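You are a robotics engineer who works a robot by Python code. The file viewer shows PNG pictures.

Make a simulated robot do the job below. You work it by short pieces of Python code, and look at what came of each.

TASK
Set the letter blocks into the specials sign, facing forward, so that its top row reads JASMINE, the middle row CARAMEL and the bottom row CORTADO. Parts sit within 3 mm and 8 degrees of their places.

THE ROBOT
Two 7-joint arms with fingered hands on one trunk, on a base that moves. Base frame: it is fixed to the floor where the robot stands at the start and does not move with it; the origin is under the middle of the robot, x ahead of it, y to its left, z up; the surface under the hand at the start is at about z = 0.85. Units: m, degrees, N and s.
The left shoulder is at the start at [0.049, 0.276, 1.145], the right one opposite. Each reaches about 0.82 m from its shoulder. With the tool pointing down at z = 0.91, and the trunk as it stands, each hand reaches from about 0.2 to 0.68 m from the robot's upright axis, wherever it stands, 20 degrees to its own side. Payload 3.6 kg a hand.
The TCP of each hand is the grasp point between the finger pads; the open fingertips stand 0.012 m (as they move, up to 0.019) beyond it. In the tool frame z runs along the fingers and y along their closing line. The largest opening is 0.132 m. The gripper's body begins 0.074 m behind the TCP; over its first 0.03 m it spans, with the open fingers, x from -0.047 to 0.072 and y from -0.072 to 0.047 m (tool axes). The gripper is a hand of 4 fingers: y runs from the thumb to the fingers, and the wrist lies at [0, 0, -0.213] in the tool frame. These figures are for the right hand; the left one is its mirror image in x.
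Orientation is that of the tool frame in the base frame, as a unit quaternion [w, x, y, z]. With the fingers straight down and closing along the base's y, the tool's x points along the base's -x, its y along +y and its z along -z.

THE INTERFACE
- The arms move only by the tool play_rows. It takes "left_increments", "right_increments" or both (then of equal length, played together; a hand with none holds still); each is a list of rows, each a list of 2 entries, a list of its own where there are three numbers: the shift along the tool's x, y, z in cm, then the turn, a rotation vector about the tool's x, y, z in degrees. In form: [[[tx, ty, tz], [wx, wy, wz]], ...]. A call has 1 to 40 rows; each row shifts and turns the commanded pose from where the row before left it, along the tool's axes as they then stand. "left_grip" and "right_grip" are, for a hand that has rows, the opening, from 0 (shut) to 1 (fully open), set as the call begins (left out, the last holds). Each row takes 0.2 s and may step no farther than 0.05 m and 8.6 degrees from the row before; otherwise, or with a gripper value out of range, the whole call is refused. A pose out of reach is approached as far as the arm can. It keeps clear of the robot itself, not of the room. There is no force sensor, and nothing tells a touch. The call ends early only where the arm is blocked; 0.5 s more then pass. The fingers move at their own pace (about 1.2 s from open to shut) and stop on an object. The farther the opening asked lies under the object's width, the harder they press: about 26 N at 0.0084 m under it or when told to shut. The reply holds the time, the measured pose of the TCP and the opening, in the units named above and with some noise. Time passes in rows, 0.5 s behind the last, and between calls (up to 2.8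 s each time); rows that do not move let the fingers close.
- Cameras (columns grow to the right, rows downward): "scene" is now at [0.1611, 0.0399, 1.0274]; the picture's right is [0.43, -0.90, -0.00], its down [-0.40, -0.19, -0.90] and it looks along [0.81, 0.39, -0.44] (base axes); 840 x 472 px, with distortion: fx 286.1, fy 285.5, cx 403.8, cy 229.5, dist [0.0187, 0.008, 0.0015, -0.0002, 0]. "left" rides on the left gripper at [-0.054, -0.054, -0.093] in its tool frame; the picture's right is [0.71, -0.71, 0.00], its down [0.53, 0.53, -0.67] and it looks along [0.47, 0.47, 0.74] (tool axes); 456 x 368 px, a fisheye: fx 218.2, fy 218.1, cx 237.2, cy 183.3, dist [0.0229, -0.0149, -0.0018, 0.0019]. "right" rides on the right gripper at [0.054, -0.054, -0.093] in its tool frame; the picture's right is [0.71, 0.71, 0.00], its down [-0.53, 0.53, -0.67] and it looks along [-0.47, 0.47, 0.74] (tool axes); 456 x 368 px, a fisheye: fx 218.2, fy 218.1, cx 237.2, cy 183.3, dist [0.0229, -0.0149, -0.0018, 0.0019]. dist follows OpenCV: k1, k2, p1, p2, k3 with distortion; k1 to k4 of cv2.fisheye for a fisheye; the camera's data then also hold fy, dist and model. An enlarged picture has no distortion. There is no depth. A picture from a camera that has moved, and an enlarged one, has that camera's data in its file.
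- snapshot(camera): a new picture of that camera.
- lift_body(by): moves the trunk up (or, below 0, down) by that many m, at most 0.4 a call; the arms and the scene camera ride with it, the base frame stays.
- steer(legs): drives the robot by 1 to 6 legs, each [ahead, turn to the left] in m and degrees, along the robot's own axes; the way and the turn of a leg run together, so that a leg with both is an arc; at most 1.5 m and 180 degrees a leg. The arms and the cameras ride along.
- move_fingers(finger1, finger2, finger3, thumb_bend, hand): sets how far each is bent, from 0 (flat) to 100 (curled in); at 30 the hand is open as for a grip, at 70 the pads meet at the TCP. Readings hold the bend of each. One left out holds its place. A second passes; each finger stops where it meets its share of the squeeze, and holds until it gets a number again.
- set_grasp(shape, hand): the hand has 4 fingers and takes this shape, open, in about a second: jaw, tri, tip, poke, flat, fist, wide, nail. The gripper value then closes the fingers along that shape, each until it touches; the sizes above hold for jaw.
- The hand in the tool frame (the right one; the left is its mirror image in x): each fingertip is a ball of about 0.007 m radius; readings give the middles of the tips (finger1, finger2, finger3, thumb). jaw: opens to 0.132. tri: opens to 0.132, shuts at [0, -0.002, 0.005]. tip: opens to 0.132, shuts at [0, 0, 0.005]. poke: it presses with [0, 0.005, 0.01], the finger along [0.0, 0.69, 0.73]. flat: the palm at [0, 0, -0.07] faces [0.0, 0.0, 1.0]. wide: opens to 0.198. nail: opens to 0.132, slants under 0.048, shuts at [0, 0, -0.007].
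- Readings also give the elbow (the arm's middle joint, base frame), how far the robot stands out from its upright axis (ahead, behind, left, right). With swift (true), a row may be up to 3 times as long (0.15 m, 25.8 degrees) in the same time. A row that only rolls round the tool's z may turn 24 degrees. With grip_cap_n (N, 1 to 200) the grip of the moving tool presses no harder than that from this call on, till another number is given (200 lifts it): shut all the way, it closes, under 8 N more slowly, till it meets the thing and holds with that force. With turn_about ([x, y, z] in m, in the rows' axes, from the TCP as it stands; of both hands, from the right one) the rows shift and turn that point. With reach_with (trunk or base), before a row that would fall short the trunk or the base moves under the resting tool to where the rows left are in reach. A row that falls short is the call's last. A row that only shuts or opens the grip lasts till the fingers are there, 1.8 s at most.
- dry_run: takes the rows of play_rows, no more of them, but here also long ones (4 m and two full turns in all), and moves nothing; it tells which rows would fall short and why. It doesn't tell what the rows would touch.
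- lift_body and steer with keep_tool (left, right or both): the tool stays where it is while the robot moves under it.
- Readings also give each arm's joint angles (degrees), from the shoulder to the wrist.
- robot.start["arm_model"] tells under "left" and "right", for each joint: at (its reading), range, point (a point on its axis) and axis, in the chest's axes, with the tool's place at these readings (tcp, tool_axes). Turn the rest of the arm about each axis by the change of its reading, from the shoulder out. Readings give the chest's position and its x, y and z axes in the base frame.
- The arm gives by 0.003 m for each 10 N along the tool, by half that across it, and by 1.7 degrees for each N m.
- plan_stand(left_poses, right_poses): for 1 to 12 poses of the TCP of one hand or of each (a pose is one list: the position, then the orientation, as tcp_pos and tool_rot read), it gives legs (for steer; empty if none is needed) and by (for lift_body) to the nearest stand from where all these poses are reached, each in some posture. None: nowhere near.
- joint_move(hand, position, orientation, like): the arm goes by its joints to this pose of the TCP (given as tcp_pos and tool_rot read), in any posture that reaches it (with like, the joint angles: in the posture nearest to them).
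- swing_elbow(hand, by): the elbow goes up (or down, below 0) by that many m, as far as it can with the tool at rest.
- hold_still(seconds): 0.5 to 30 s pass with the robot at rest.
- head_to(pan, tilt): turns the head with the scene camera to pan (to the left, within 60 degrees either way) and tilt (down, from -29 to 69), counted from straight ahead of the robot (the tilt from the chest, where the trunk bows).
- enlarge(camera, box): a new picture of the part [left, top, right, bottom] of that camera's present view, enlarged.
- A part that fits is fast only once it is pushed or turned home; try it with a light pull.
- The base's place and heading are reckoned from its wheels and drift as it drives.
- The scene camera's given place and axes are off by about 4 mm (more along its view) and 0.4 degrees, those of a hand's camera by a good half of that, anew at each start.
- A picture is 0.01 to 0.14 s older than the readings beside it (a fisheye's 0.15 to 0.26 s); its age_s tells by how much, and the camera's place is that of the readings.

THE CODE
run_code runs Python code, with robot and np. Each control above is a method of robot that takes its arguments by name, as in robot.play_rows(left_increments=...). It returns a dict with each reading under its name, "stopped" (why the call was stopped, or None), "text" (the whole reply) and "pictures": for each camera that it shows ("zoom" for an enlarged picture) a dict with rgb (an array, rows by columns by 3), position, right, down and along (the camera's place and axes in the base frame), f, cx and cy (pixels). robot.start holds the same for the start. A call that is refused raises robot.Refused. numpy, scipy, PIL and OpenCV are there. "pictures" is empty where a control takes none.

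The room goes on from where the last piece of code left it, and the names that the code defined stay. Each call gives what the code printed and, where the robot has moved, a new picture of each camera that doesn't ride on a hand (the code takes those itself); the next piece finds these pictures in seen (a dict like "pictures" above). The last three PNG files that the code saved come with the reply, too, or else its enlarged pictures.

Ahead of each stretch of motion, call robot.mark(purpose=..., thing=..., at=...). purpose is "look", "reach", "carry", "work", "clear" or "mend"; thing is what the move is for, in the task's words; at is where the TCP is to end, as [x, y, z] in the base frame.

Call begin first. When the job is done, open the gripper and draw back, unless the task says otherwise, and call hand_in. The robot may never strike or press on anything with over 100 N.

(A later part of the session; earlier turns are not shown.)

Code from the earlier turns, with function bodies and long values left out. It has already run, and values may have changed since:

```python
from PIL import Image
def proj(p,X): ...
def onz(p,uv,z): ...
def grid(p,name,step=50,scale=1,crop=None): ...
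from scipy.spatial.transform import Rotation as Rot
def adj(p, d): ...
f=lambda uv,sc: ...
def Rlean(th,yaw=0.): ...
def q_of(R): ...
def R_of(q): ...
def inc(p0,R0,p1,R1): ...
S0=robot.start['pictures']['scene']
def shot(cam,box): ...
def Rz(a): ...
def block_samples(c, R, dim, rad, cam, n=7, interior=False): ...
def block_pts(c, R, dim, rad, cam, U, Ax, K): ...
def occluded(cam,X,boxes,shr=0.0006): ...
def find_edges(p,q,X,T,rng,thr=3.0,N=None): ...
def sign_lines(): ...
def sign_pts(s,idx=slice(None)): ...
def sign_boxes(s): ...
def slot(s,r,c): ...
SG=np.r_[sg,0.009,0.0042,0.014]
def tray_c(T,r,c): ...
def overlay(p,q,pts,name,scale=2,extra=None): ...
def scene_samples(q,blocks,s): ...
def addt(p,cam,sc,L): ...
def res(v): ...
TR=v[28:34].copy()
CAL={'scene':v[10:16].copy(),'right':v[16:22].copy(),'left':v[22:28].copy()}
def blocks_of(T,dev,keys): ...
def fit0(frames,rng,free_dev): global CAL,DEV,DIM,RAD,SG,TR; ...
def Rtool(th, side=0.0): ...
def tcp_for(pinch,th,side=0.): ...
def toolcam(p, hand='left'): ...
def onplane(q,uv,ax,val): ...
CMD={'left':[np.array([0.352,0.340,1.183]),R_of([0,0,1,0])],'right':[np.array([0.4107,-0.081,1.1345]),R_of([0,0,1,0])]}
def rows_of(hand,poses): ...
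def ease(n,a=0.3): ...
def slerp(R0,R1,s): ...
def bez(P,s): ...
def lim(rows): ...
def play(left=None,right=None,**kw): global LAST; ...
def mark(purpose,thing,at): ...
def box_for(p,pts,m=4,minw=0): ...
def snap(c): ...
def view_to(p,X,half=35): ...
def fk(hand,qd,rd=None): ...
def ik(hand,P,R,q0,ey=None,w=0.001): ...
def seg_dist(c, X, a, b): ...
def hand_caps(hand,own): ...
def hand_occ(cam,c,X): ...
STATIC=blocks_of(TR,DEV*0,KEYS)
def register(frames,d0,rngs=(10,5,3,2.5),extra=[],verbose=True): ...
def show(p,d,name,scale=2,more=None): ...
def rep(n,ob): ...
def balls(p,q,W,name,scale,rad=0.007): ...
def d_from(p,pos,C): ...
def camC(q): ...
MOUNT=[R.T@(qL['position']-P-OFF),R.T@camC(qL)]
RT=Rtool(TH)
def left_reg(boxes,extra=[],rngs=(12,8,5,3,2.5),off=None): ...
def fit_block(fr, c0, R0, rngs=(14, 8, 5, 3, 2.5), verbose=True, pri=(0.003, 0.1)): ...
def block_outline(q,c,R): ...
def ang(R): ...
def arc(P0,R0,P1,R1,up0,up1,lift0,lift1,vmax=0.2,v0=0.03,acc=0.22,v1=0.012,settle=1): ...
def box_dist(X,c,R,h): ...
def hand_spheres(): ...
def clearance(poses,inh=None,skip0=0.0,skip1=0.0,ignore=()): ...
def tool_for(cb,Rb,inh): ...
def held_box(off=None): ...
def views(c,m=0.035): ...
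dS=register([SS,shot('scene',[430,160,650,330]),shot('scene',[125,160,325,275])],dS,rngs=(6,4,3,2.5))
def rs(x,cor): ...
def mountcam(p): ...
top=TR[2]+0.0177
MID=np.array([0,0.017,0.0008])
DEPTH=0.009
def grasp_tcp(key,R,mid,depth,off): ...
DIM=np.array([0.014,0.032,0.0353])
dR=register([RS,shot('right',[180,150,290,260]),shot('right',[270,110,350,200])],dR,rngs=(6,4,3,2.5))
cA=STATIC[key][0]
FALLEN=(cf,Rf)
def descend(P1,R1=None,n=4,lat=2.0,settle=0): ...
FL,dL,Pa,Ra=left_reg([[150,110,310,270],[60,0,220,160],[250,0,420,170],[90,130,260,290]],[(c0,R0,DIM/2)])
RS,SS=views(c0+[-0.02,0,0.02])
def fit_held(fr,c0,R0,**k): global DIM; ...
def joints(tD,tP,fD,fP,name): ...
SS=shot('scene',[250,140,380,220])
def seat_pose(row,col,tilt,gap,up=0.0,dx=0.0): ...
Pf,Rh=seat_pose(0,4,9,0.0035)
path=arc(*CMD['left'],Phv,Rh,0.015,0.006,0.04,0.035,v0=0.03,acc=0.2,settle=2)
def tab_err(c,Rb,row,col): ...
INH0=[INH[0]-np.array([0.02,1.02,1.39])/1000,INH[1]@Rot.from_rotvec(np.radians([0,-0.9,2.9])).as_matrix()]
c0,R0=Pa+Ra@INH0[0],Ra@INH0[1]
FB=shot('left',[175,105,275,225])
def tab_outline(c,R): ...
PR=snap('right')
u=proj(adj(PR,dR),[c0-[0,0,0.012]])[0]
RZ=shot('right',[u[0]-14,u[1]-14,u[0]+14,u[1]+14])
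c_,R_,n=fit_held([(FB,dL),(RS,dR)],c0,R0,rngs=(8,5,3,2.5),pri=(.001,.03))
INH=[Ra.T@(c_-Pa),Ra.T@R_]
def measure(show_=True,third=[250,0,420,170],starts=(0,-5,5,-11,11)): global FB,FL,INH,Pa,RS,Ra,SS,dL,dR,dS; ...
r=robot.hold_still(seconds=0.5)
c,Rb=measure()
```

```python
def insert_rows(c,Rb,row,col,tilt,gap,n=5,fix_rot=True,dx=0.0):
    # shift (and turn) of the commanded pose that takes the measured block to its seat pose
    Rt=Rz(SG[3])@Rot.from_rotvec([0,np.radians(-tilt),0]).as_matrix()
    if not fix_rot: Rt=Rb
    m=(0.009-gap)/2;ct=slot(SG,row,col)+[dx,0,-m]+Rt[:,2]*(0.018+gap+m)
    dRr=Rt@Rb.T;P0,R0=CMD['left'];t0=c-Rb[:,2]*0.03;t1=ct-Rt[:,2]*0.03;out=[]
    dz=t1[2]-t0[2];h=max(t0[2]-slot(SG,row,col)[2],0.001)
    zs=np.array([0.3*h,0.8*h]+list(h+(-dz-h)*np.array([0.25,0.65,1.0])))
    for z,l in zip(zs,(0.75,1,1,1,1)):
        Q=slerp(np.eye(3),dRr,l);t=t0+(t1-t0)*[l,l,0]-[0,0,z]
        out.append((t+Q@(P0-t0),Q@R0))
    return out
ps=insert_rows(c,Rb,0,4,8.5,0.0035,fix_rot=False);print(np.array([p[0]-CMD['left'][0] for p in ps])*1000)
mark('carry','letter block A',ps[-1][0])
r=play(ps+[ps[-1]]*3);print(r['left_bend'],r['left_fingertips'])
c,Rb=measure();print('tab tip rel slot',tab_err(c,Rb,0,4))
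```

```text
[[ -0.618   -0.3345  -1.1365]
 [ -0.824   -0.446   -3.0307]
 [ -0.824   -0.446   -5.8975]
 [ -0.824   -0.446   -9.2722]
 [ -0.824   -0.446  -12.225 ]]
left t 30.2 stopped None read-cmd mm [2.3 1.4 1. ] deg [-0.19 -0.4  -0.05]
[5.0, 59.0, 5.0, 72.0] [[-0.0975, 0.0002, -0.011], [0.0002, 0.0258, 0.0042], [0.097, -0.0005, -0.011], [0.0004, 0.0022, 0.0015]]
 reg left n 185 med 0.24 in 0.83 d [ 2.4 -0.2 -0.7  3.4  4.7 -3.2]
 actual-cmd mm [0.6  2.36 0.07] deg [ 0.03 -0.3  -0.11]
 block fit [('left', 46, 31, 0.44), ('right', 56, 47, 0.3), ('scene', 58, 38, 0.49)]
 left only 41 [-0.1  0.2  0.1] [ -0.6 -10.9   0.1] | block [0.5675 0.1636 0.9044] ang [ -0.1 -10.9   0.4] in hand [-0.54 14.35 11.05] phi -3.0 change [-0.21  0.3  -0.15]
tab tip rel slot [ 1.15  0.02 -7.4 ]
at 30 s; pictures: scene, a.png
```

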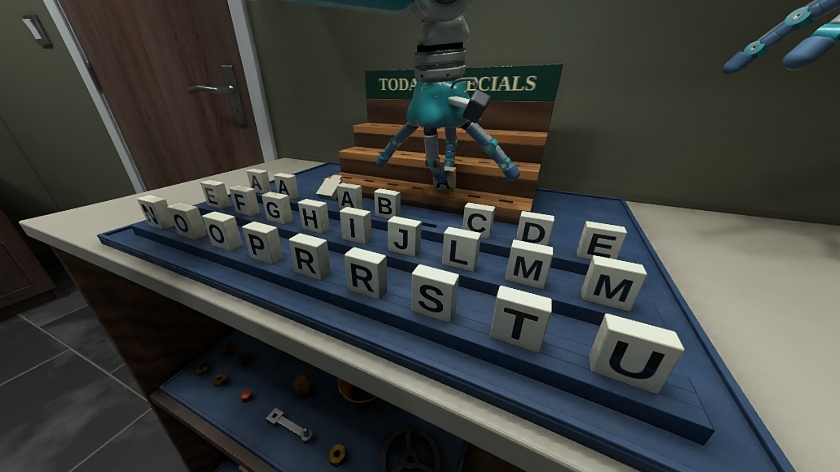

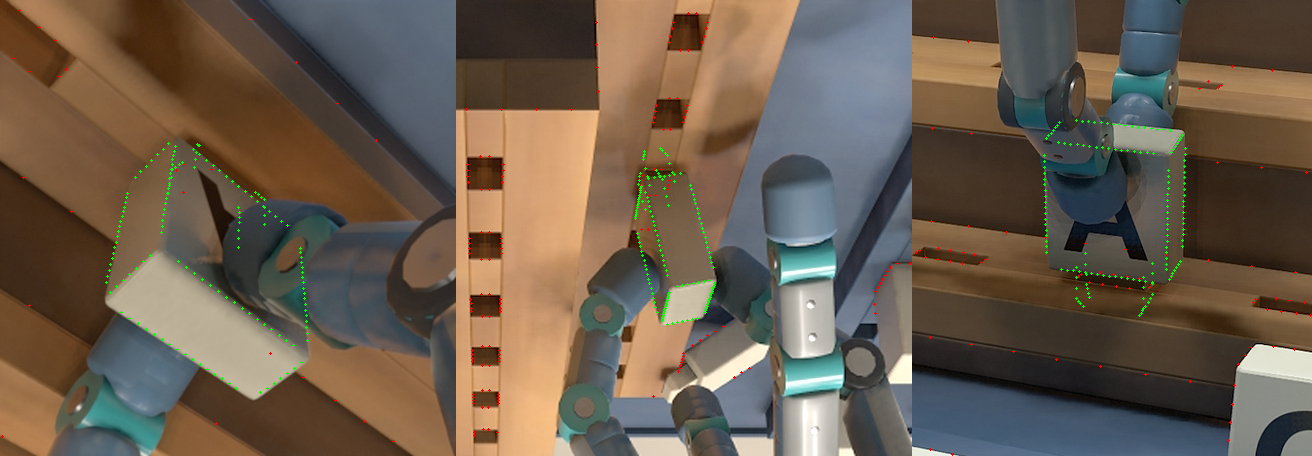

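```python
mark('clear','letter block A',CMD['left'][0])
r=robot.move_fingers(finger2=56,thumb_bend=69,hand='left');LAST=r;print(r['clock'],r['left_bend'],r['left_fingertips'])
def seated(row,col): return slot(SG,row,col)+[0,0,0.018],Rz(SG[3])
def check_placed(row,col,name='a.png',starts=((0,0),(-6,0.001),(-10,0.003))):
    global dR,dS
    c0,R0=seated(row,col);ex=[(c0,R0,DIM/2+0.003)]
    RS,SS=views(c0)
    dR=register([RS,shot('right',[180,150,290,260])],dR,rngs=(6,4,3,2.5),extra=ex,verbose=False);dS=register([SS,shot('scene',[430,160,650,330]),shot('scene',[125,160,325,275])],dS,rngs=(6,4,3,2.5),extra=ex,verbose=False)
    fr=[(RS,dR),(SS,dS)];best=None
    for a,z in starts:
        Rg=R0@Rot.from_rotvec([0,np.radians(a),0]).as_matrix()
        o=fit_held(fr,c0-[0,0,0.02-z]+Rg[:,2]*0.02,Rg,rngs=(10,6,4,3,2.5),verbose=False,pri=(.002,.06))
        if best is None or o[2]>best[2]: best=o
    c,Rb,n=best;print(' placed',(row,col),'off mm',(R0.T@(c-c0)*1000).round(1),'ang',ang(Rb),'n',n)
    ims=[]
    for p,d in fr:
        p2=dict(p);p2['rgb']=(255*(p['rgb']/255.)**0.7).astype(np.uint8);ims.append(show(p2,d,None,1,block_outline(adj(p,d),c,Rb)))
    if name: Image.fromarray(np.hstack([ims[0],ims[1][:456,120:720]])).save(name)
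    return c,Rb
c,Rb=check_placed(0,4)
```

```text
31.5 [5.0, 57.0, 5.0, 71.0] [[-0.0975, 0.0002, -0.011], [-0.0002, 0.0278, 0.0047], [0.097, -0.0005, -0.011], [-0.0002, -0.0052, 0.004]]
 placed (0, 4) off mm [-2.9 -0.3  1. ] ang [ 0.1 -7.5  0.8] n 104
at 31 s; pictures: scene, a.png
```

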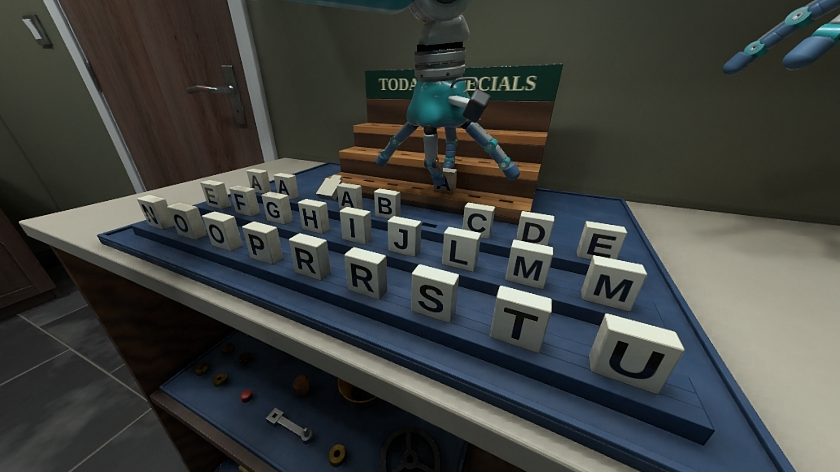

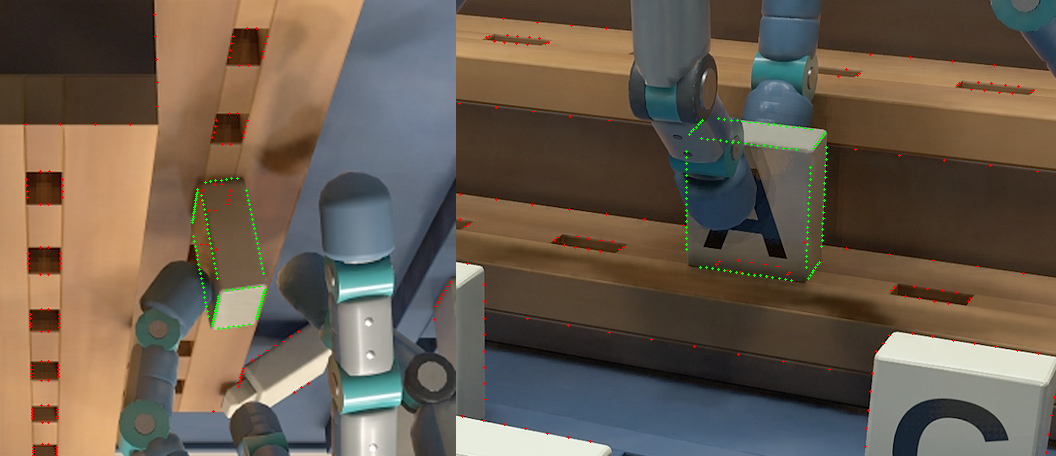

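```python
STATIC[('s',0,4)]=seated(0,4)
def hand_spheres():
    tips=np.array(LAST['left_fingertips']);bend=LAST['left_bend'];S=[]
    for tip,b,u in zip(tips,bend,np.array([[-1,0,0],[0,1,0],[1,0,0],[0,-1,0.]])):
        rr=tip@u;xs=[-0.022,-0.007,0.003,0.007,0.030,0.037,0.073,0.097]
        pr=np.interp(rr,xs,[.026,.031,.034,.0354,.050,.053,.0594,.0674]);pz=np.interp(rr,xs,[-.033,-.0325,-.032,-.032,-.036,-.036,-.039,-.046])
        da=np.radians(np.interp(rr,xs,[65,50,45,44,42,40,-12,-39]))
        B=u*0.036+[0,0,-0.072];Pp=u*pr+[0,0,pz];D=tip+u*0.0195*np.sin(da)-np.array([0,0,0.0195*np.cos(da)])
        S+=[(B+(Pp-B)*t,0.008) for t in np.linspace(0,1,5)]+[(Pp+(D-Pp)*t,0.007) for t in(0.33,0.66,1)]+[(D+(tip-D)*t,0.007) for t in(0.33,0.66,1)]
    S.append((np.array([-.054,-.054,-.098]),0.025));S.append((np.array([0,0,-0.11]),0.047))
    return np.array([s[0] for s in S]),np.array([s[1] for s in S])
key=(0,4);OFF=np.array([0.0005,0.002,-0.0003])
Pg=grasp_tcp(key,RT,MID,DEPTH,OFF);Phv=Pg+[0,0,0.026]
path=arc(*CMD['left'],Phv,RT,0.022,0.004,0.02,0.025,v0=0.03,acc=0.2,settle=0)
print(len(path),clearance(path,None,0.015))
d=robot.dry_run(left_increments=rows_of('left',path))['text'];assert d.startswith('every row'),d
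mark('reach','letter block R',Pg)
r=play(path,grip_cap_n=6);print(r['left_bend'],r['left_fingertips'])
r=robot.move_fingers(finger2=53.5,thumb_bend=75,hand='left');LAST=r;print(r['left_bend'],r['left_fingertips'])
FL,dL,Pa,Ra=left_reg([[150,90,310,250],[60,0,220,160],[250,0,420,170],[90,130,260,290]])
show(FL[0],dL,'b.png');cA=STATIC[key][0];print('mid',(Pa+Ra@MID-[cA[0],cA[1],top])*1000)
STATIC.pop(('s',0,4));STATIC[('s',0,4)]=check_placed(0,4)
```

```text
13 {'hand': (0.0041, ('s', 0, 4), 1), 'block': (1, None)}
Traceback (most recent call last):
  File "code54", line 17, in <module>
    d=robot.dry_run(left_increments=rows_of('left',path))['text'];assert d.startswith('every row'),d
                                                                         ~~~~~~~~~~~~^^^^^^^^^^^^^
AssertionError: left hand would fall short: row 9, 10, 11 (row 9: joint 4 at its end (1 is at the shoulder); short by 0.005 m and 0.0 degrees; the last pose is in reach with the trunk moved by -0.15 m; with reach_with the robot looks for a place from which the rows are in reach)
left fingertips at the last pose, as now bent (base frame): [[0.306, 0.114, 0.93], [0.338, 0.21, 0.925], [0.307, 0.308, 0.93], [0.307, 0.211, 0.914]]
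at 31 s; pictures: scene
```

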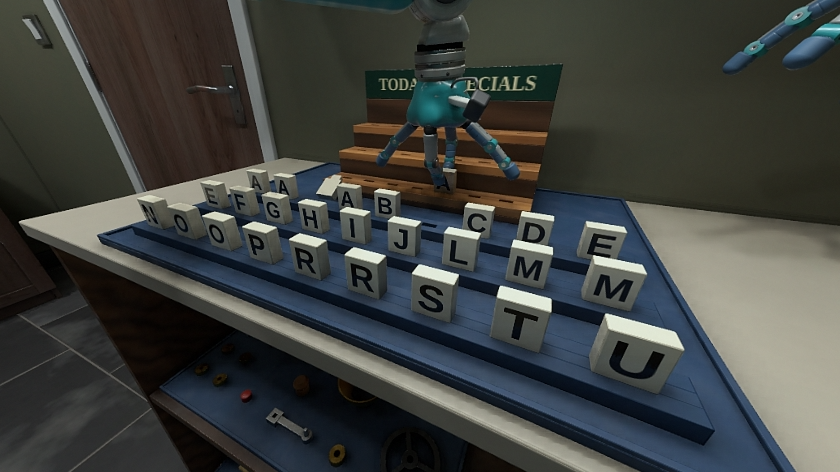

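```python
key=(0,7)
Pg=grasp_tcp(key,RT,MID,DEPTH,OFF);Phv=Pg+[0,0,0.026]
path=arc(*CMD['left'],Phv,RT,0.022,0.004,0.02,0.025,v0=0.03,acc=0.2,settle=0)
print(len(path),clearance(path,None,0.015))
d=robot.dry_run(left_increments=rows_of('left',path+[(Pg,RT)]))['text'];assert d.startswith('every row'),d
mark('reach','letter block T',Pg)
r=play(path,grip_cap_n=6);print(r['left_bend'],r['left_fingertips'],r['left_elbow'],r['stands out'])
r=robot.move_fingers(finger2=53.5,thumb_bend=75,hand='left');LAST=r;print(r['left_bend'],r['left_fingertips'])
LB=[[150,90,310,250],[60,0,220,160],[250,0,420,170],[90,130,260,290]]
FL,dL,Pa,Ra=left_reg(LB)
show(FL[0],dL,'b.png');cA=STATIC[key][0];print('mid',(Pa+Ra@MID-[cA[0],cA[1],top])*1000)
STATIC.pop(('s',0,4));STATIC[('s',0,4)]=check_placed(0,4)
```

```text
13 {'hand': (0.0054, ('s', 0, 4), 1), 'block': (1, None)}
left t 34.5 stopped None read-cmd mm [1.6 1.3 0.3] deg [-0.29 -0.12 -0.17]
[5.0, 56.0, 5.0, 69.0] [[-0.0975, 0.0002, -0.011], [0.0006, 0.0306, 0.0057], [0.097, -0.0005, -0.011], [0.0, -0.0079, 0.0049]] [0.3578, 0.2871, 1.1655] [0.678, 0.252, 0.359, 0.42]
[5.0, 53.0, 5.0, 74.0] [[-0.0975, 0.0002, -0.011], [-0.0001, 0.0339, 0.0054], [0.097, -0.0005, -0.011], [-0.0002, 0.0003, 0.0014]]
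 reg left n 189 med 0.18 in 0.96 d [ 2.5 -0.7 -2.7  0.3  2.5 -4.7]
 actual-cmd mm [-0.23  1.79 -0.38] deg [-0.15 -0.09 -0.25]
mid [-0.7364 -0.2646 16.9426]
 placed (0, 4) off mm [ 0.3  2.  -0.8] ang [1.6 0.1 0.4] n 86
at 35 s; pictures: scene, b.png, a.png
```

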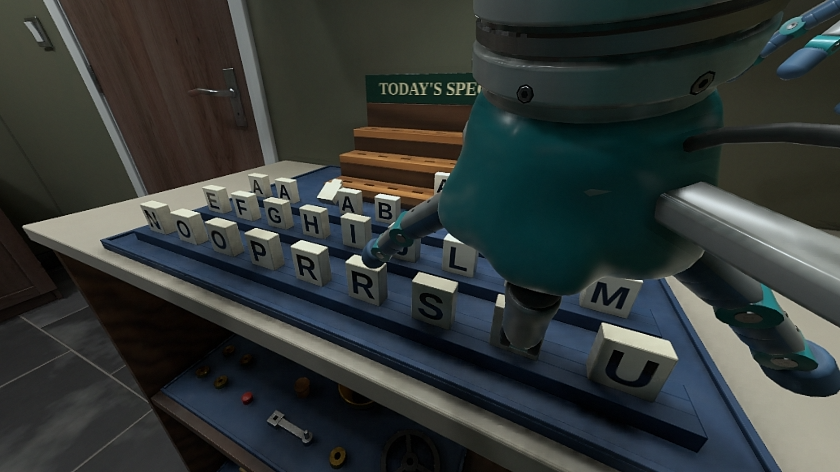

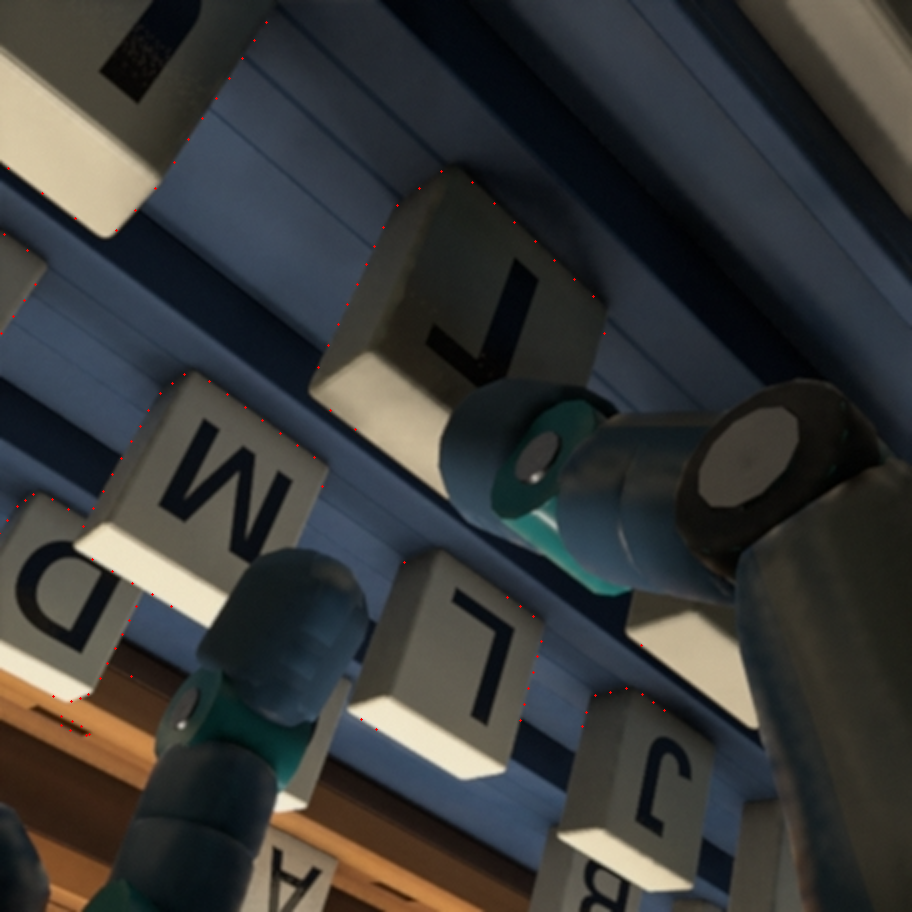

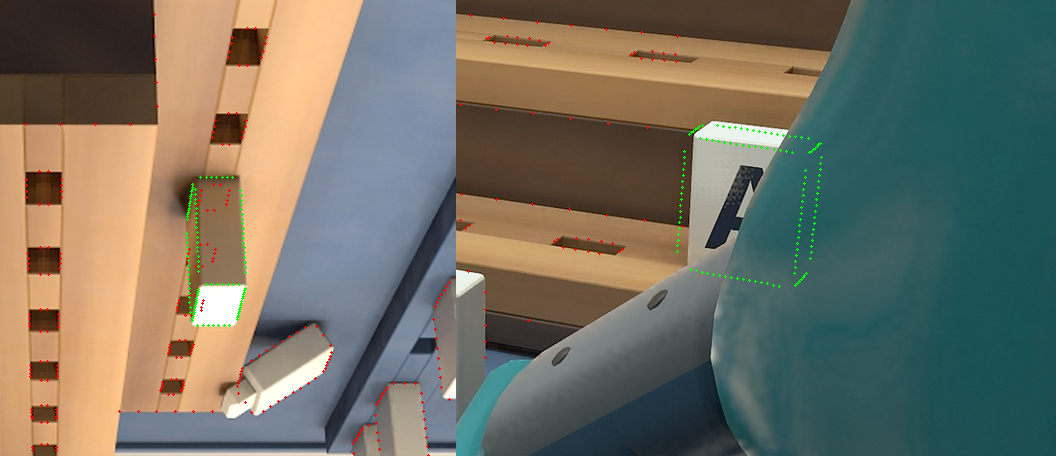

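```python
STATIC[('s',0,4)]=seated(0,4)
Pg=CMD['left'][0]+[0.0012,0.0003,-0.0259]
mark('reach','letter block T',Pg)
r=play(descend(Pg));print(r['left_bend'],r['left_fingertips'])
r=robot.move_fingers(finger2=58.3,thumb_bend=80.3,hand='left');LAST=r
print(r['clock'],r['left_bend'],r['left_fingertips'])
c0,R0=STATIC.pop(key)
FL,dL,Pa,Ra=left_reg([[150,110,310,270]]+LB[1:],[(c0,R0,DIM/2)])
FB=shot('left',[175,105,275,225])
c,Rb,_=fit_held([(FB,dL)],c0,R0,rngs=(20,12,8,5,3,2.5),pri=(.0015,.06));print((c-c0)*1000,ang(Rb));INH=[Ra.T@(c-Pa),Ra.T@Rb];print('in hand',INH[0]*1000)
show(FL[0],dL,'a.png',2,block_outline(adj(FL[0],dL),c,Rb))
```

```text
left t 36.4 stopped None read-cmd mm [1.6 0.2 1.1] deg [-0.29 -0.12 -0.17]
[5.0, 53.0, 5.0, 74.0] [[-0.0975, 0.0002, -0.011], [-0.0001, 0.0339, 0.0054], [0.097, -0.0005, -0.011], [0.0004, 0.0001, 0.0007]]
37.7 [5.0, 56.0, 5.0, 80.0] [[-0.0975, 0.0002, -0.011], [0.0004, 0.03, 0.0054], [0.097, -0.0005, -0.011], [-0.0003, 0.0052, -0.0034]]
 reg left n 65 med 0.13 in 0.94 d [ 1.9  0.9 -2.9  1.5  4.6 -2.4]
 actual-cmd mm [0.3  1.2  0.04] deg [-0.16 -0.04 -0.2 ]
 block fit [('left', 59, 57, 0.19)]
[ 1.4791  0.2397 -0.1275] [0.3 3.2 0.8]
in hand [ 0.8118 14.2845  9.6345]
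at 38 s; pictures: scene, a.png
```

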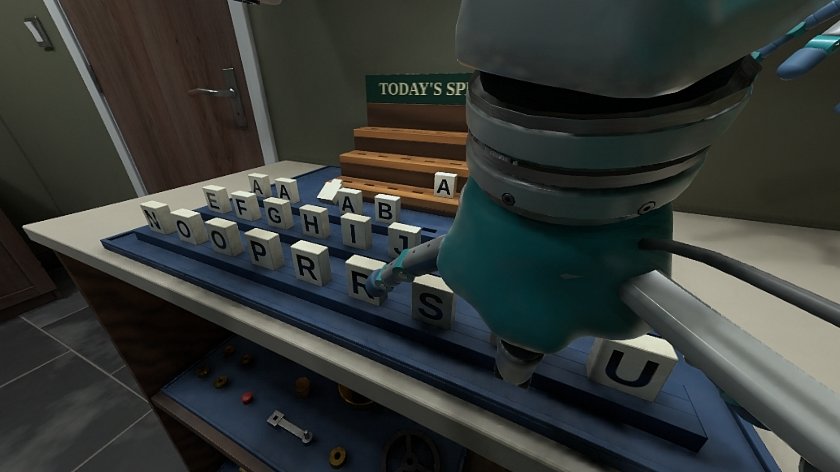

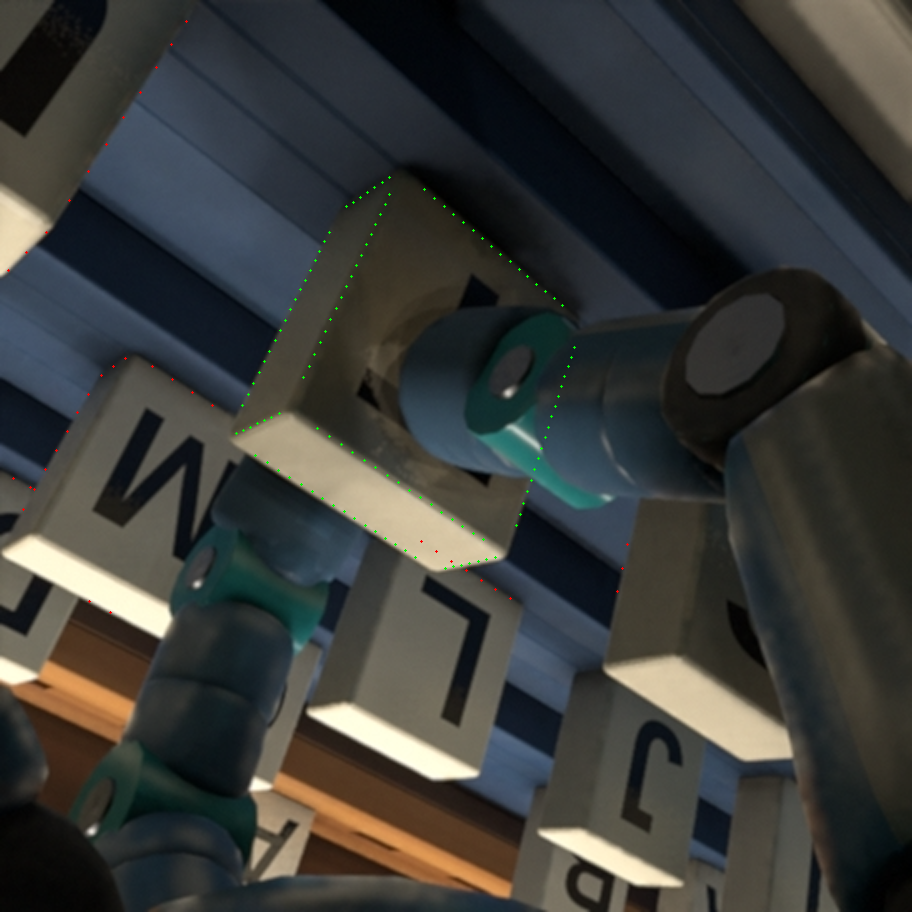

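```python
P1=CMD['left'][0]+[0,0,0.016]
mark('carry','letter block T',P1)
r=play(descend(P1,n=4,settle=2));print(r['left_bend'],r['left_fingertips'])
def inhand(starts=(0,-5,5,-11,11),name='a.png'):
    # pose of the held block from the left camera alone, in the frame of the commanded tool
    global INH
    P,R=CMD['left'];P=P+OFF;FB=shot('left',[175,105,275,225]);d=d_from(FB,P+R@MOUNT[0],R@MOUNT[1])
    c,Rb=P+R@INH[0],R@INH[1];best=None
    for a in starts:
        Rg=Rb@Rot.from_rotvec([0,np.radians(a),0]).as_matrix();cg=c+(Rb[:,2]-Rg[:,2])*0.008
        o=fit_held([(FB,d)],cg,Rg,rngs=(20,12,8,5,3,2.5),verbose=False,pri=(.0015,.06))
        if best is None or o[2]>best[2]: best=o
        if best[2]>=52: break
    c,Rb,n=best;old=INH;INH=[R.T@(c-P),R.T@Rb]
    print(' inhand n',n,(INH[0]*1000).round(2),'phi',np.degrees(np.arctan2(INH[1][2,0],INH[1][1,0])).round(1),'ang',ang(Rb),'change',((INH[0]-old[0])*1000).round(2))
    if name:
        p2=dict(FB);p2['rgb']=(255*(FB['rgb']/255.)**0.7).astype(np.uint8);overlay(p2,adj(FB,d),block_outline(adj(FB,d),c,Rb),name,1.5)
    return n
inhand();grid(shot('left',[150,110,310,270]),'b.png',scale=2)
```

```text
left t 39.0 stopped None read-cmd mm [1.  1.2 1.9] deg [-0.29 -0.12 -0.17]
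[5.0, 57.0, 5.0, 79.0] [[-0.0975, 0.0002, -0.011], [0.0003, 0.0278, 0.006], [0.097, -0.0005, -0.011], [-0.001, 0.0048, -0.0026]]
 inhand n 53 [ 0.67 12.85  9.68] phi 23.3 ang [0.2 3.3 0.7] change [-0.15 -1.44  0.05]
at 39 s; pictures: scene, a.png, b.png
```

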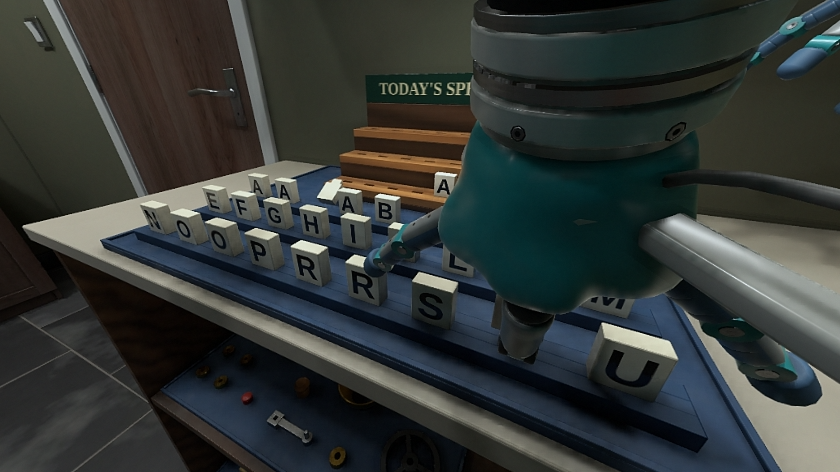

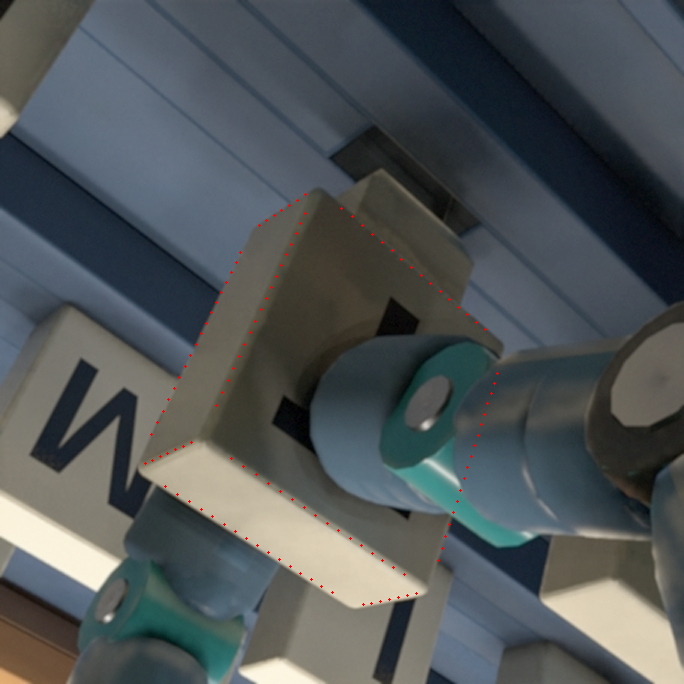

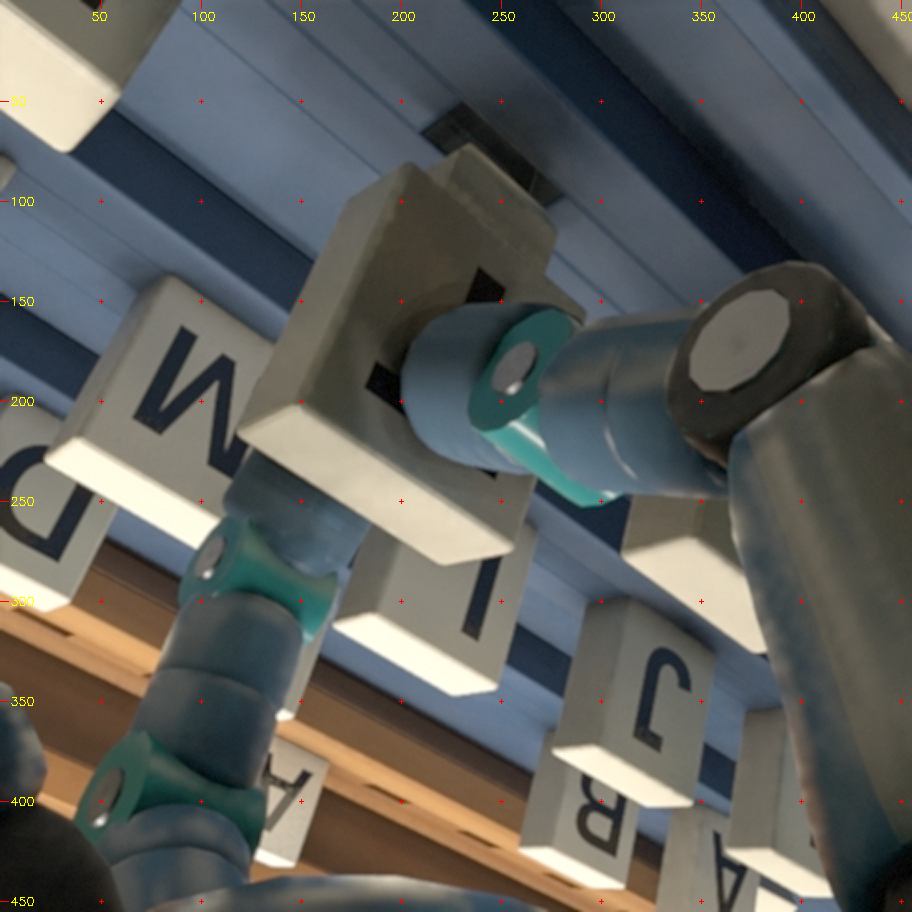

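```python
OFFS=np.array([0.0013,0.0023,-0.0004])
def carry_path(row,col,tilt,gap,up0,hover=0.0045,lift0=0.04,lift1=0.04,settle=4,dx=-0.0003):
    Pf,Rh=seat_pose(row,col,tilt,gap);Phv=Pf+[dx,0,0.012-gap+hover]-OFFS
    for k in range(8):
        path=arc(*CMD['left'],Phv,Rh,up0,0.008,lift0+0.01*k,lift1+0.01*k,v0=0.025,acc=0.2,settle=settle)
        cl=clearance(path,INH,up0*0.9,0.012)
        if cl['block'][0]>0.007 and cl['hand'][0]>0.004: break
    print(' carry rows',len(path),'k',k,cl,'end',clearance(path[-1:],None,1e9 if 0 else np.linalg.norm(Phv-CMD['left'][0])-1e-4))
    d=robot.dry_run(left_increments=rows_of('left',path+[(Pf-OFFS,Rh)]))['text'];assert d.startswith('every row'),d
    return path,Pf
path,Pf=carry_path(0,3,4,0.002,0.014)
mark('carry','letter block T',Pf)
r=play(path);print(r['left_bend'],r['left_fingertips'])
OFF=OFFS.copy();inhand(name=None)
c,Rb=measure(starts=(0,));print('tab tip rel slot',tab_err(c,Rb,0,3))
u=proj(adj(snap('right'),dR),[c+[0.005,0,0.015]])[0];RZ=shot('right',[u[0]-14,u[1]-14,u[0]+14,u[1]+14]);grid(RZ,'b.png',scale=2)
```

```text
carry rows 18 k 0 {'hand': (0.0184, ('sign', 1), 12), 'block': (0.01, ('s', 0, 4), 11)} end {'hand': (0.011, ('sign', 1), 0), 'block': (1, None)}
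left t 42.7 stopped None read-cmd mm [3.7 0.3 0.8] deg [-0.15 -0.14 -0.13]
[5.0, 57.0, 5.0, 79.0] [[-0.0975, 0.0002, -0.011], [0.0003, 0.0278, 0.006], [0.097, -0.0005, -0.011], [-0.001, 0.0048, -0.0026]]
 inhand n 57 [ 0.41 12.69  9.62] phi 22.8 ang [-0.  -4.4 -0.8] change [-0.26 -0.16 -0.06]
 reg left n 278 med 0.38 in 0.73 d [ 2.4  0.4 -1.7  0.2  2.1 -2.6]
 actual-cmd mm [1.01 1.72 0.23] deg [-0.04 -0.14 -0.13]
 block fit [('left', 61, 61, 0.26), ('right', 44, 31, 0.3), ('scene', 39, 23, 0.72)]
 left only 50 [-0.1 -0.  -0.2] [ 0.8 -6.4 -0.5] | block [0.5698 0.2086 0.9176] ang [-0.2 -4.1 -0.2] in hand [ 0.28 12.56  9.36] phi 23.3 change [-0.12 -0.13 -0.26]
tab tip rel slot [-0.49 -1.1   5.35]
at 43 s; pictures: scene, a.png, b.png
```

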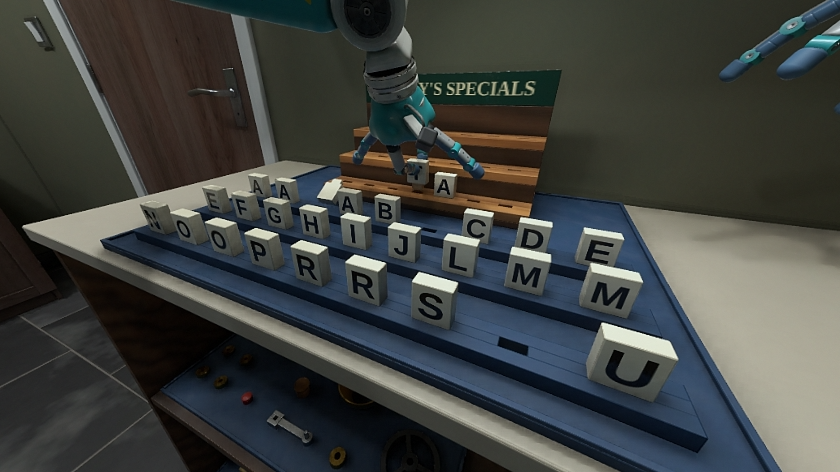

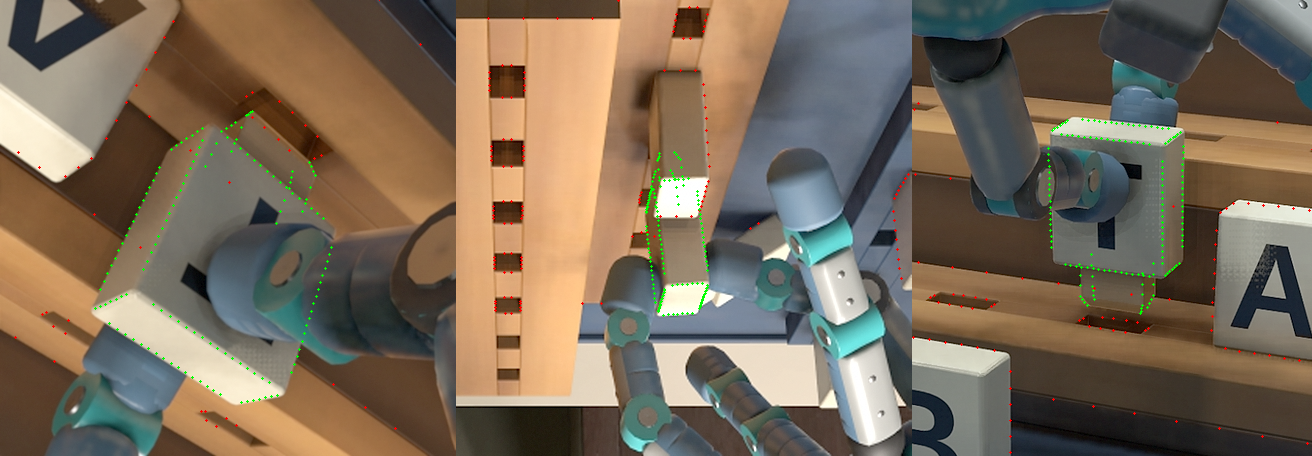

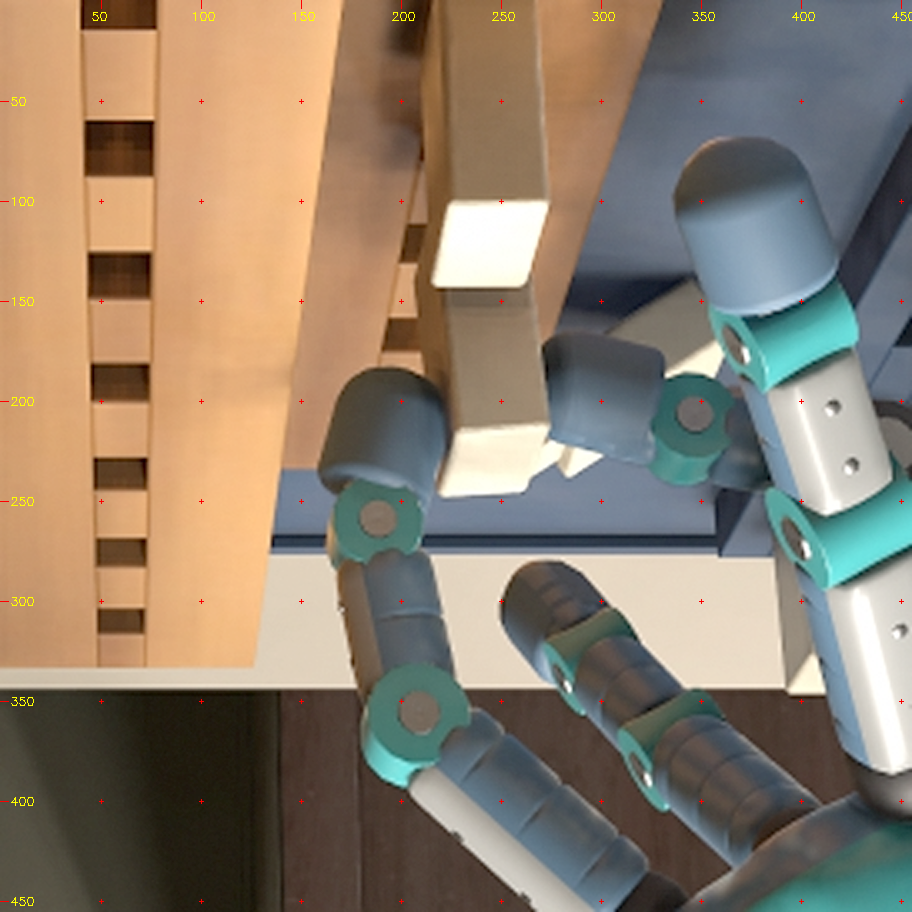

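```python
qz=adj(RZ,dR)
for n,uv,dy in(('cap rim',(318,465),0),('DIP',(378,518),-.0075),('PIP',(419,713),-.0075),('inner',(446,425),0)):
    print(n,((onplane(qz,f([uv],2),1,c[1]+dy)[0]-slot(SG,0,3))*1000).round(1))
def fit_seated(row,col,fr,init=None):
    # x, y, yaw of a block standing flat on its step
    c0,R0=seated(row,col) if init is None else init
    return fit_held(fr,c0,R0,rngs=(8,5,3,2.5),verbose=False,pri=(np.array([.0006,.0006,.0002]),np.array([.003,.003,.03])))
STATIC.pop(('s',0,4));held=(c,Rb);STATIC['held']=held
RS4,SS4=views(seated(0,4)[0]);o=fit_seated(0,4,[(RS4,dR),(SS4,dS)]);print((o[0]-seated(0,4)[0])*1000,ang(o[1]),o[2]);STATIC[('s',0,4)]=o[:2];STATIC.pop('held')
c2,R2,n=fit_held([(RS,dR),(SS,dS)],c,Rb,rngs=(6,4,3,2.5),pri=(.001,.01));print('outside only',tab_err(c2,R2,0,3),ang(R2))
c,Rb=measure(starts=(0,));print('tab tip rel slot',tab_err(c,Rb,0,3))
```

```text
cap rim [22.3 -1.  53.4]
DIP [14.1 -8.5 63.7]
PIP [ 9.2 -8.5 92.2]
inner [ 2.8 -1.  47.2]
[ 0.4149 -0.3917  0.0965] [0.1 0.1 0.8] 162
 block fit [('right', 44, 33, 0.26), ('scene', 38, 38, 0.08)]
outside only [-0.54 -1.26  5.49] [ 0.1 -3.9 -0.4]
 reg left n 281 med 0.27 in 0.79 d [ 2.  -0.1 -1.9 -1.8  3.3 -2.8]
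 actual-cmd mm [0.96 1.3  0.22] deg [ 0.04 -0.19 -0.03]
 block fit [('left', 63, 62, 0.18), ('right', 44, 34, 0.25), ('scene', 39, 31, 0.59)]
 left only 55 [-0.3 -0.1 -0.1] [ 0.8 -6.4 -0.2] | block [0.5699 0.2083 0.9175] ang [-0.1 -4.  -0.3] in hand [ 0.37 12.68  9.49] phi 23.4 change [0.08 0.11 0.13]
tab tip rel slot [-0.4  -1.36  5.29]
at 43 s; pictures: a.png
```

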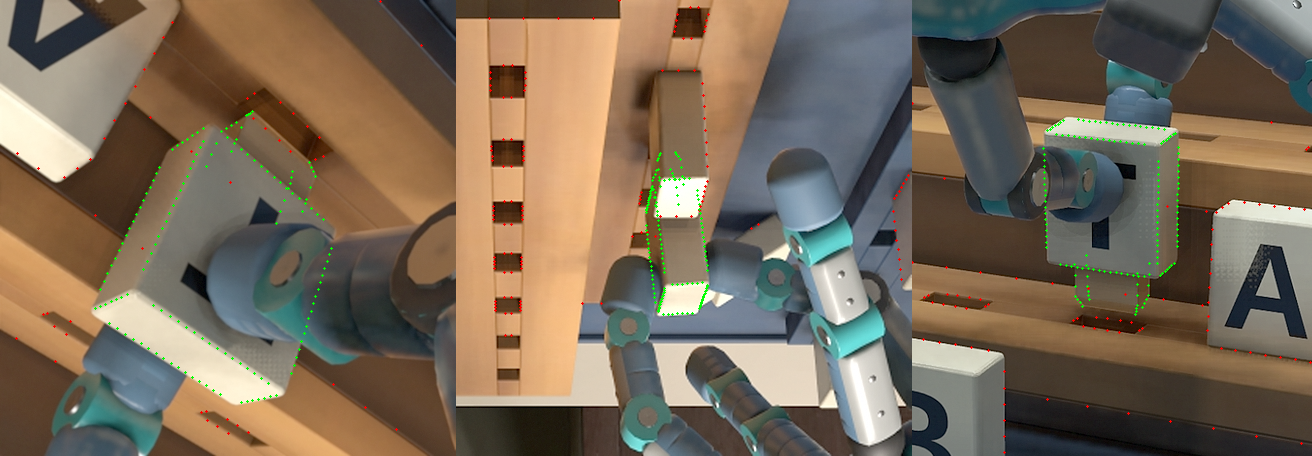

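```python
INH_AIR=[INH[0].copy(),INH[1].copy()]
ps=insert_rows((c+c2)/2,Rb,0,3,5,0.0015);print((np.array([p[0]-CMD['left'][0] for p in ps])*1000).round(1))
mark('carry','letter block T',ps[-1][0])
r=play(ps);print(r['left_bend'],r['left_fingertips'])
def peek(row,col,name):
    RS,SS=views(seated(row,col)[0]+[0,0,0.008]);ims=[(255*(p['rgb']/255.)**0.7).astype(np.uint8) for p in(RS,SS)]
    Image.fromarray(np.hstack([ims[0],ims[1][:456,120:720]])).save(name)
    c0,R0=seated(row,col);Rg=R0@Rot.from_rotvec([0,np.radians(-5),0]).as_matrix()
    c,Rb,n=fit_held([(SS,dS)],c0-[0,0,0.0185]+Rg[:,2]*0.02,Rg,rngs=(14,8,5,3,2.5),verbose=False,pri=(.002,.03))
    print(' in slot',((c-c0)*1000).round(1),ang(Rb),n);return c-c0,n
o=peek(0,3,'a.png')
assert o[0][2]<0.005
mark('clear','letter block T',CMD['left'][0])
r=robot.move_fingers(finger2=55,thumb_bend=75,hand='left');LAST=r;print(r['clock'],r['left_bend'],r['left_fingertips'])
c,Rb=check_placed(0,3,'b.png')
```

```text
[[  0.4   0.9  -1.9]
 [  0.5   1.2  -4.6]
 [  0.5   1.2  -8.3]
 [  0.5   1.2 -12.5]
 [  0.5   1.2 -16.2]]
left t 44.0 stopped None read-cmd mm [ 0.8 -0.1  1. ] deg [ 0.03 -0.17 -0.1 ]
[5.0, 57.0, 5.0, 79.0] [[-0.0975, 0.0002, -0.011], [0.0003, 0.0278, 0.006], [0.097, -0.0005, -0.011], [-0.001, 0.0048, -0.0026]]
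 in slot [-2.4  0.6  1.2] [-1.1 -4.9  0.2] 31
45.0 [5.0, 55.0, 5.0, 73.0] [[-0.0975, 0.0002, -0.011], [0.0002, 0.0313, 0.0066], [0.097, -0.0005, -0.011], [0.0001, -0.0002, 0.0009]]
 placed (0, 3) off mm [-1.4  0.4  0.6] ang [ 0.  -3.   0.1] n 68
at 45 s; pictures: scene, a.png, b.png
```

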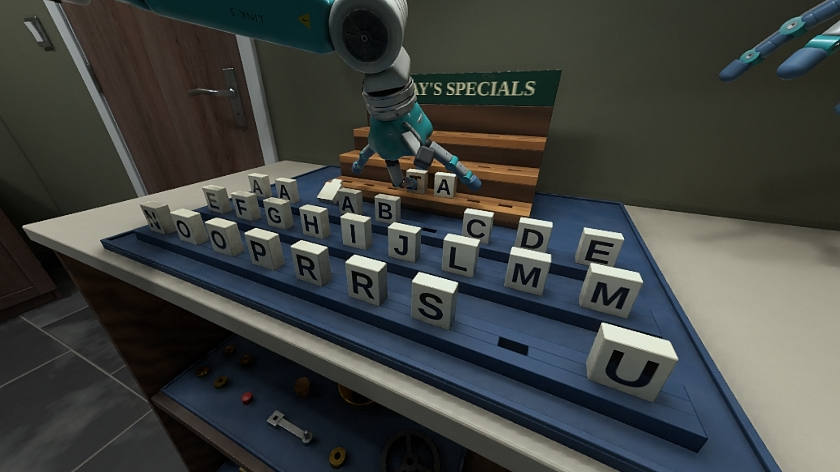

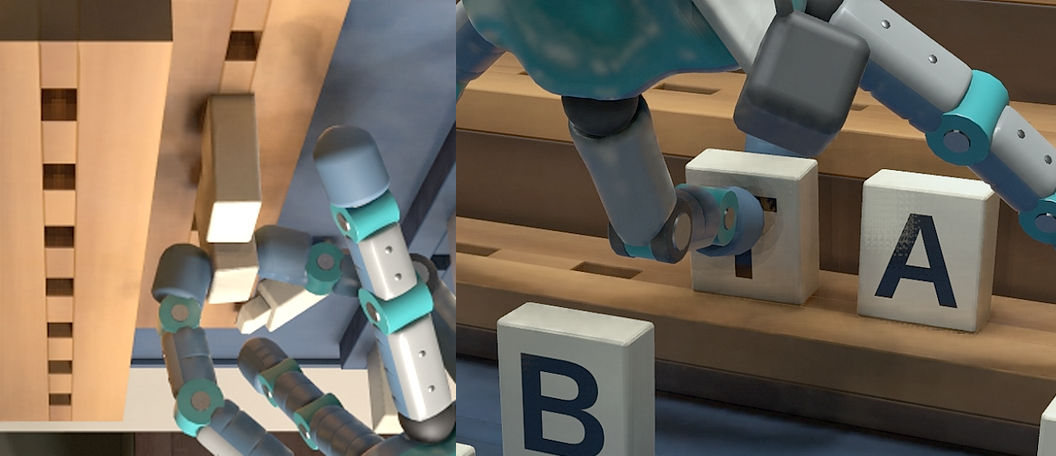

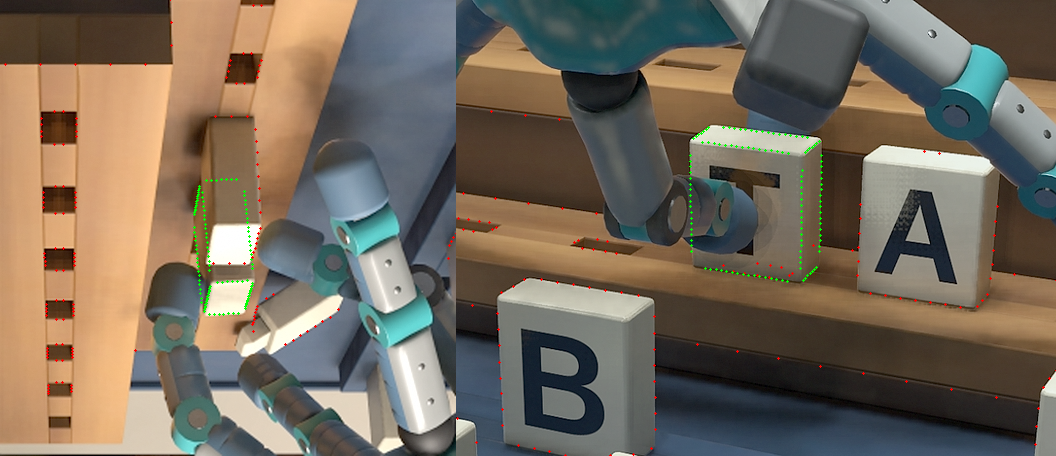

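```python
STATIC[('s',0,3)]=seated(0,3)
S0q=adj(S0,CAL['scene'])
print('rim corners',onz(S0q,[(101,240),(327,165),(626,204)],0.864))
RB=shot('right',[255,165,325,235]);qq=adj(RB,dR);grid(RB,'a.png',scale=2)
pf=FALLEN[0]+FALLEN[1][:,2]*0.008;print('pinch',pf)
TIP=np.array([0,0,0.0055])
def side_pose(p,th): R=Rtool(th);return np.array(p)-R@TIP-OFF,R
seq=[side_pose(pf+[0,0,0.06],30),side_pose(pf,30),side_pose(pf+[0,0,0.07],30),side_pose([0.62,0.46,0.94],10),side_pose([0.635,0.465,0.868],0),side_pose([0.635,0.465,0.868],50),side_pose([0.6,0.45,0.96],30)]
for th in(-25,-30,-35):
    for k in((2,2),(2,5),(0,7)):
        cc=tray_c(TR,*k);d=robot.dry_run(left_increments=rows_of('left',seq+[side_pose([cc[0]-0.005,cc[1],0.95],th),side_pose([cc[0]-0.005,cc[1],0.90],th)]))['text']
        print(th,k,d.split('\n')[0][:200])
```

```text
rim corners [[ 0.2879  0.5088  0.864 ]
 [ 0.7163  0.5116  0.864 ]
 [ 0.71   -0.0993  0.864 ]]
pinch [0.5204 0.3504 0.8701]
-25 (2, 2) left hand would fall short: row 5, 6 (row 5: joint 7 at its end (1 is at the shoulder); short by 0.068 m and 9.0 degrees; another posture of the arm reaches the last pose; with reach_with the robot lo
-25 (2, 5) left hand would fall short: row 5, 6 (row 5: joint 7 at its end (1 is at the shoulder); short by 0.068 m and 9.0 degrees; another posture of the arm reaches the last pose; with reach_with the robot lo
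-25 (0, 7) left hand would fall short: row 5, 6 (row 5: joint 7 at its end (1 is at the shoulder); short by 0.068 m and 9.0 degrees; another posture of the arm reaches the last pose; with reach_with the robot lo
-30 (2, 2) left hand would fall short: row 5, 6 (row 5: joint 7 at its end (1 is at the shoulder); short by 0.068 m and 9.0 degrees; another posture of the arm reaches the last pose; with reach_with the robot lo
-30 (2, 5) left hand would fall short: row 5, 6 (row 5: joint 7 at its end (1 is at the shoulder); short by 0.068 m and 9.0 degrees; another posture of the arm reaches the last pose; with reach_with the robot lo
-30 (0, 7) left hand would fall short: row 5, 6 (row 5: joint 7 at its end (1 is at the shoulder); short by 0.068 m and 9.0 degrees; another posture of the arm reaches the last pose; with reach_with the robot lo
-35 (2, 2) left hand would fall short: row 5, 6 (row 5: joint 7 at its end (1 is at the shoulder); short by 0.068 m and 9.0 degrees; another posture of the arm reaches the last pose; with reach_with the robot lo
-35 (2, 5) left hand would fall short: row 5, 6 (row 5: joint 7 at its end (1 is at the shoulder); short by 0.068 m and 9.0 degrees; another posture of the arm reaches the last pose; with reach_with the robot lo
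-35 (0, 7) left hand would fall short: row 5, 6 (row 5: joint 7 at its end (1 is at the shoulder); short by 0.068 m and 9.0 degrees; another posture of the arm reaches the last pose; with reach_with the robot lo
at 45 s; pictures: scene, a.png
```

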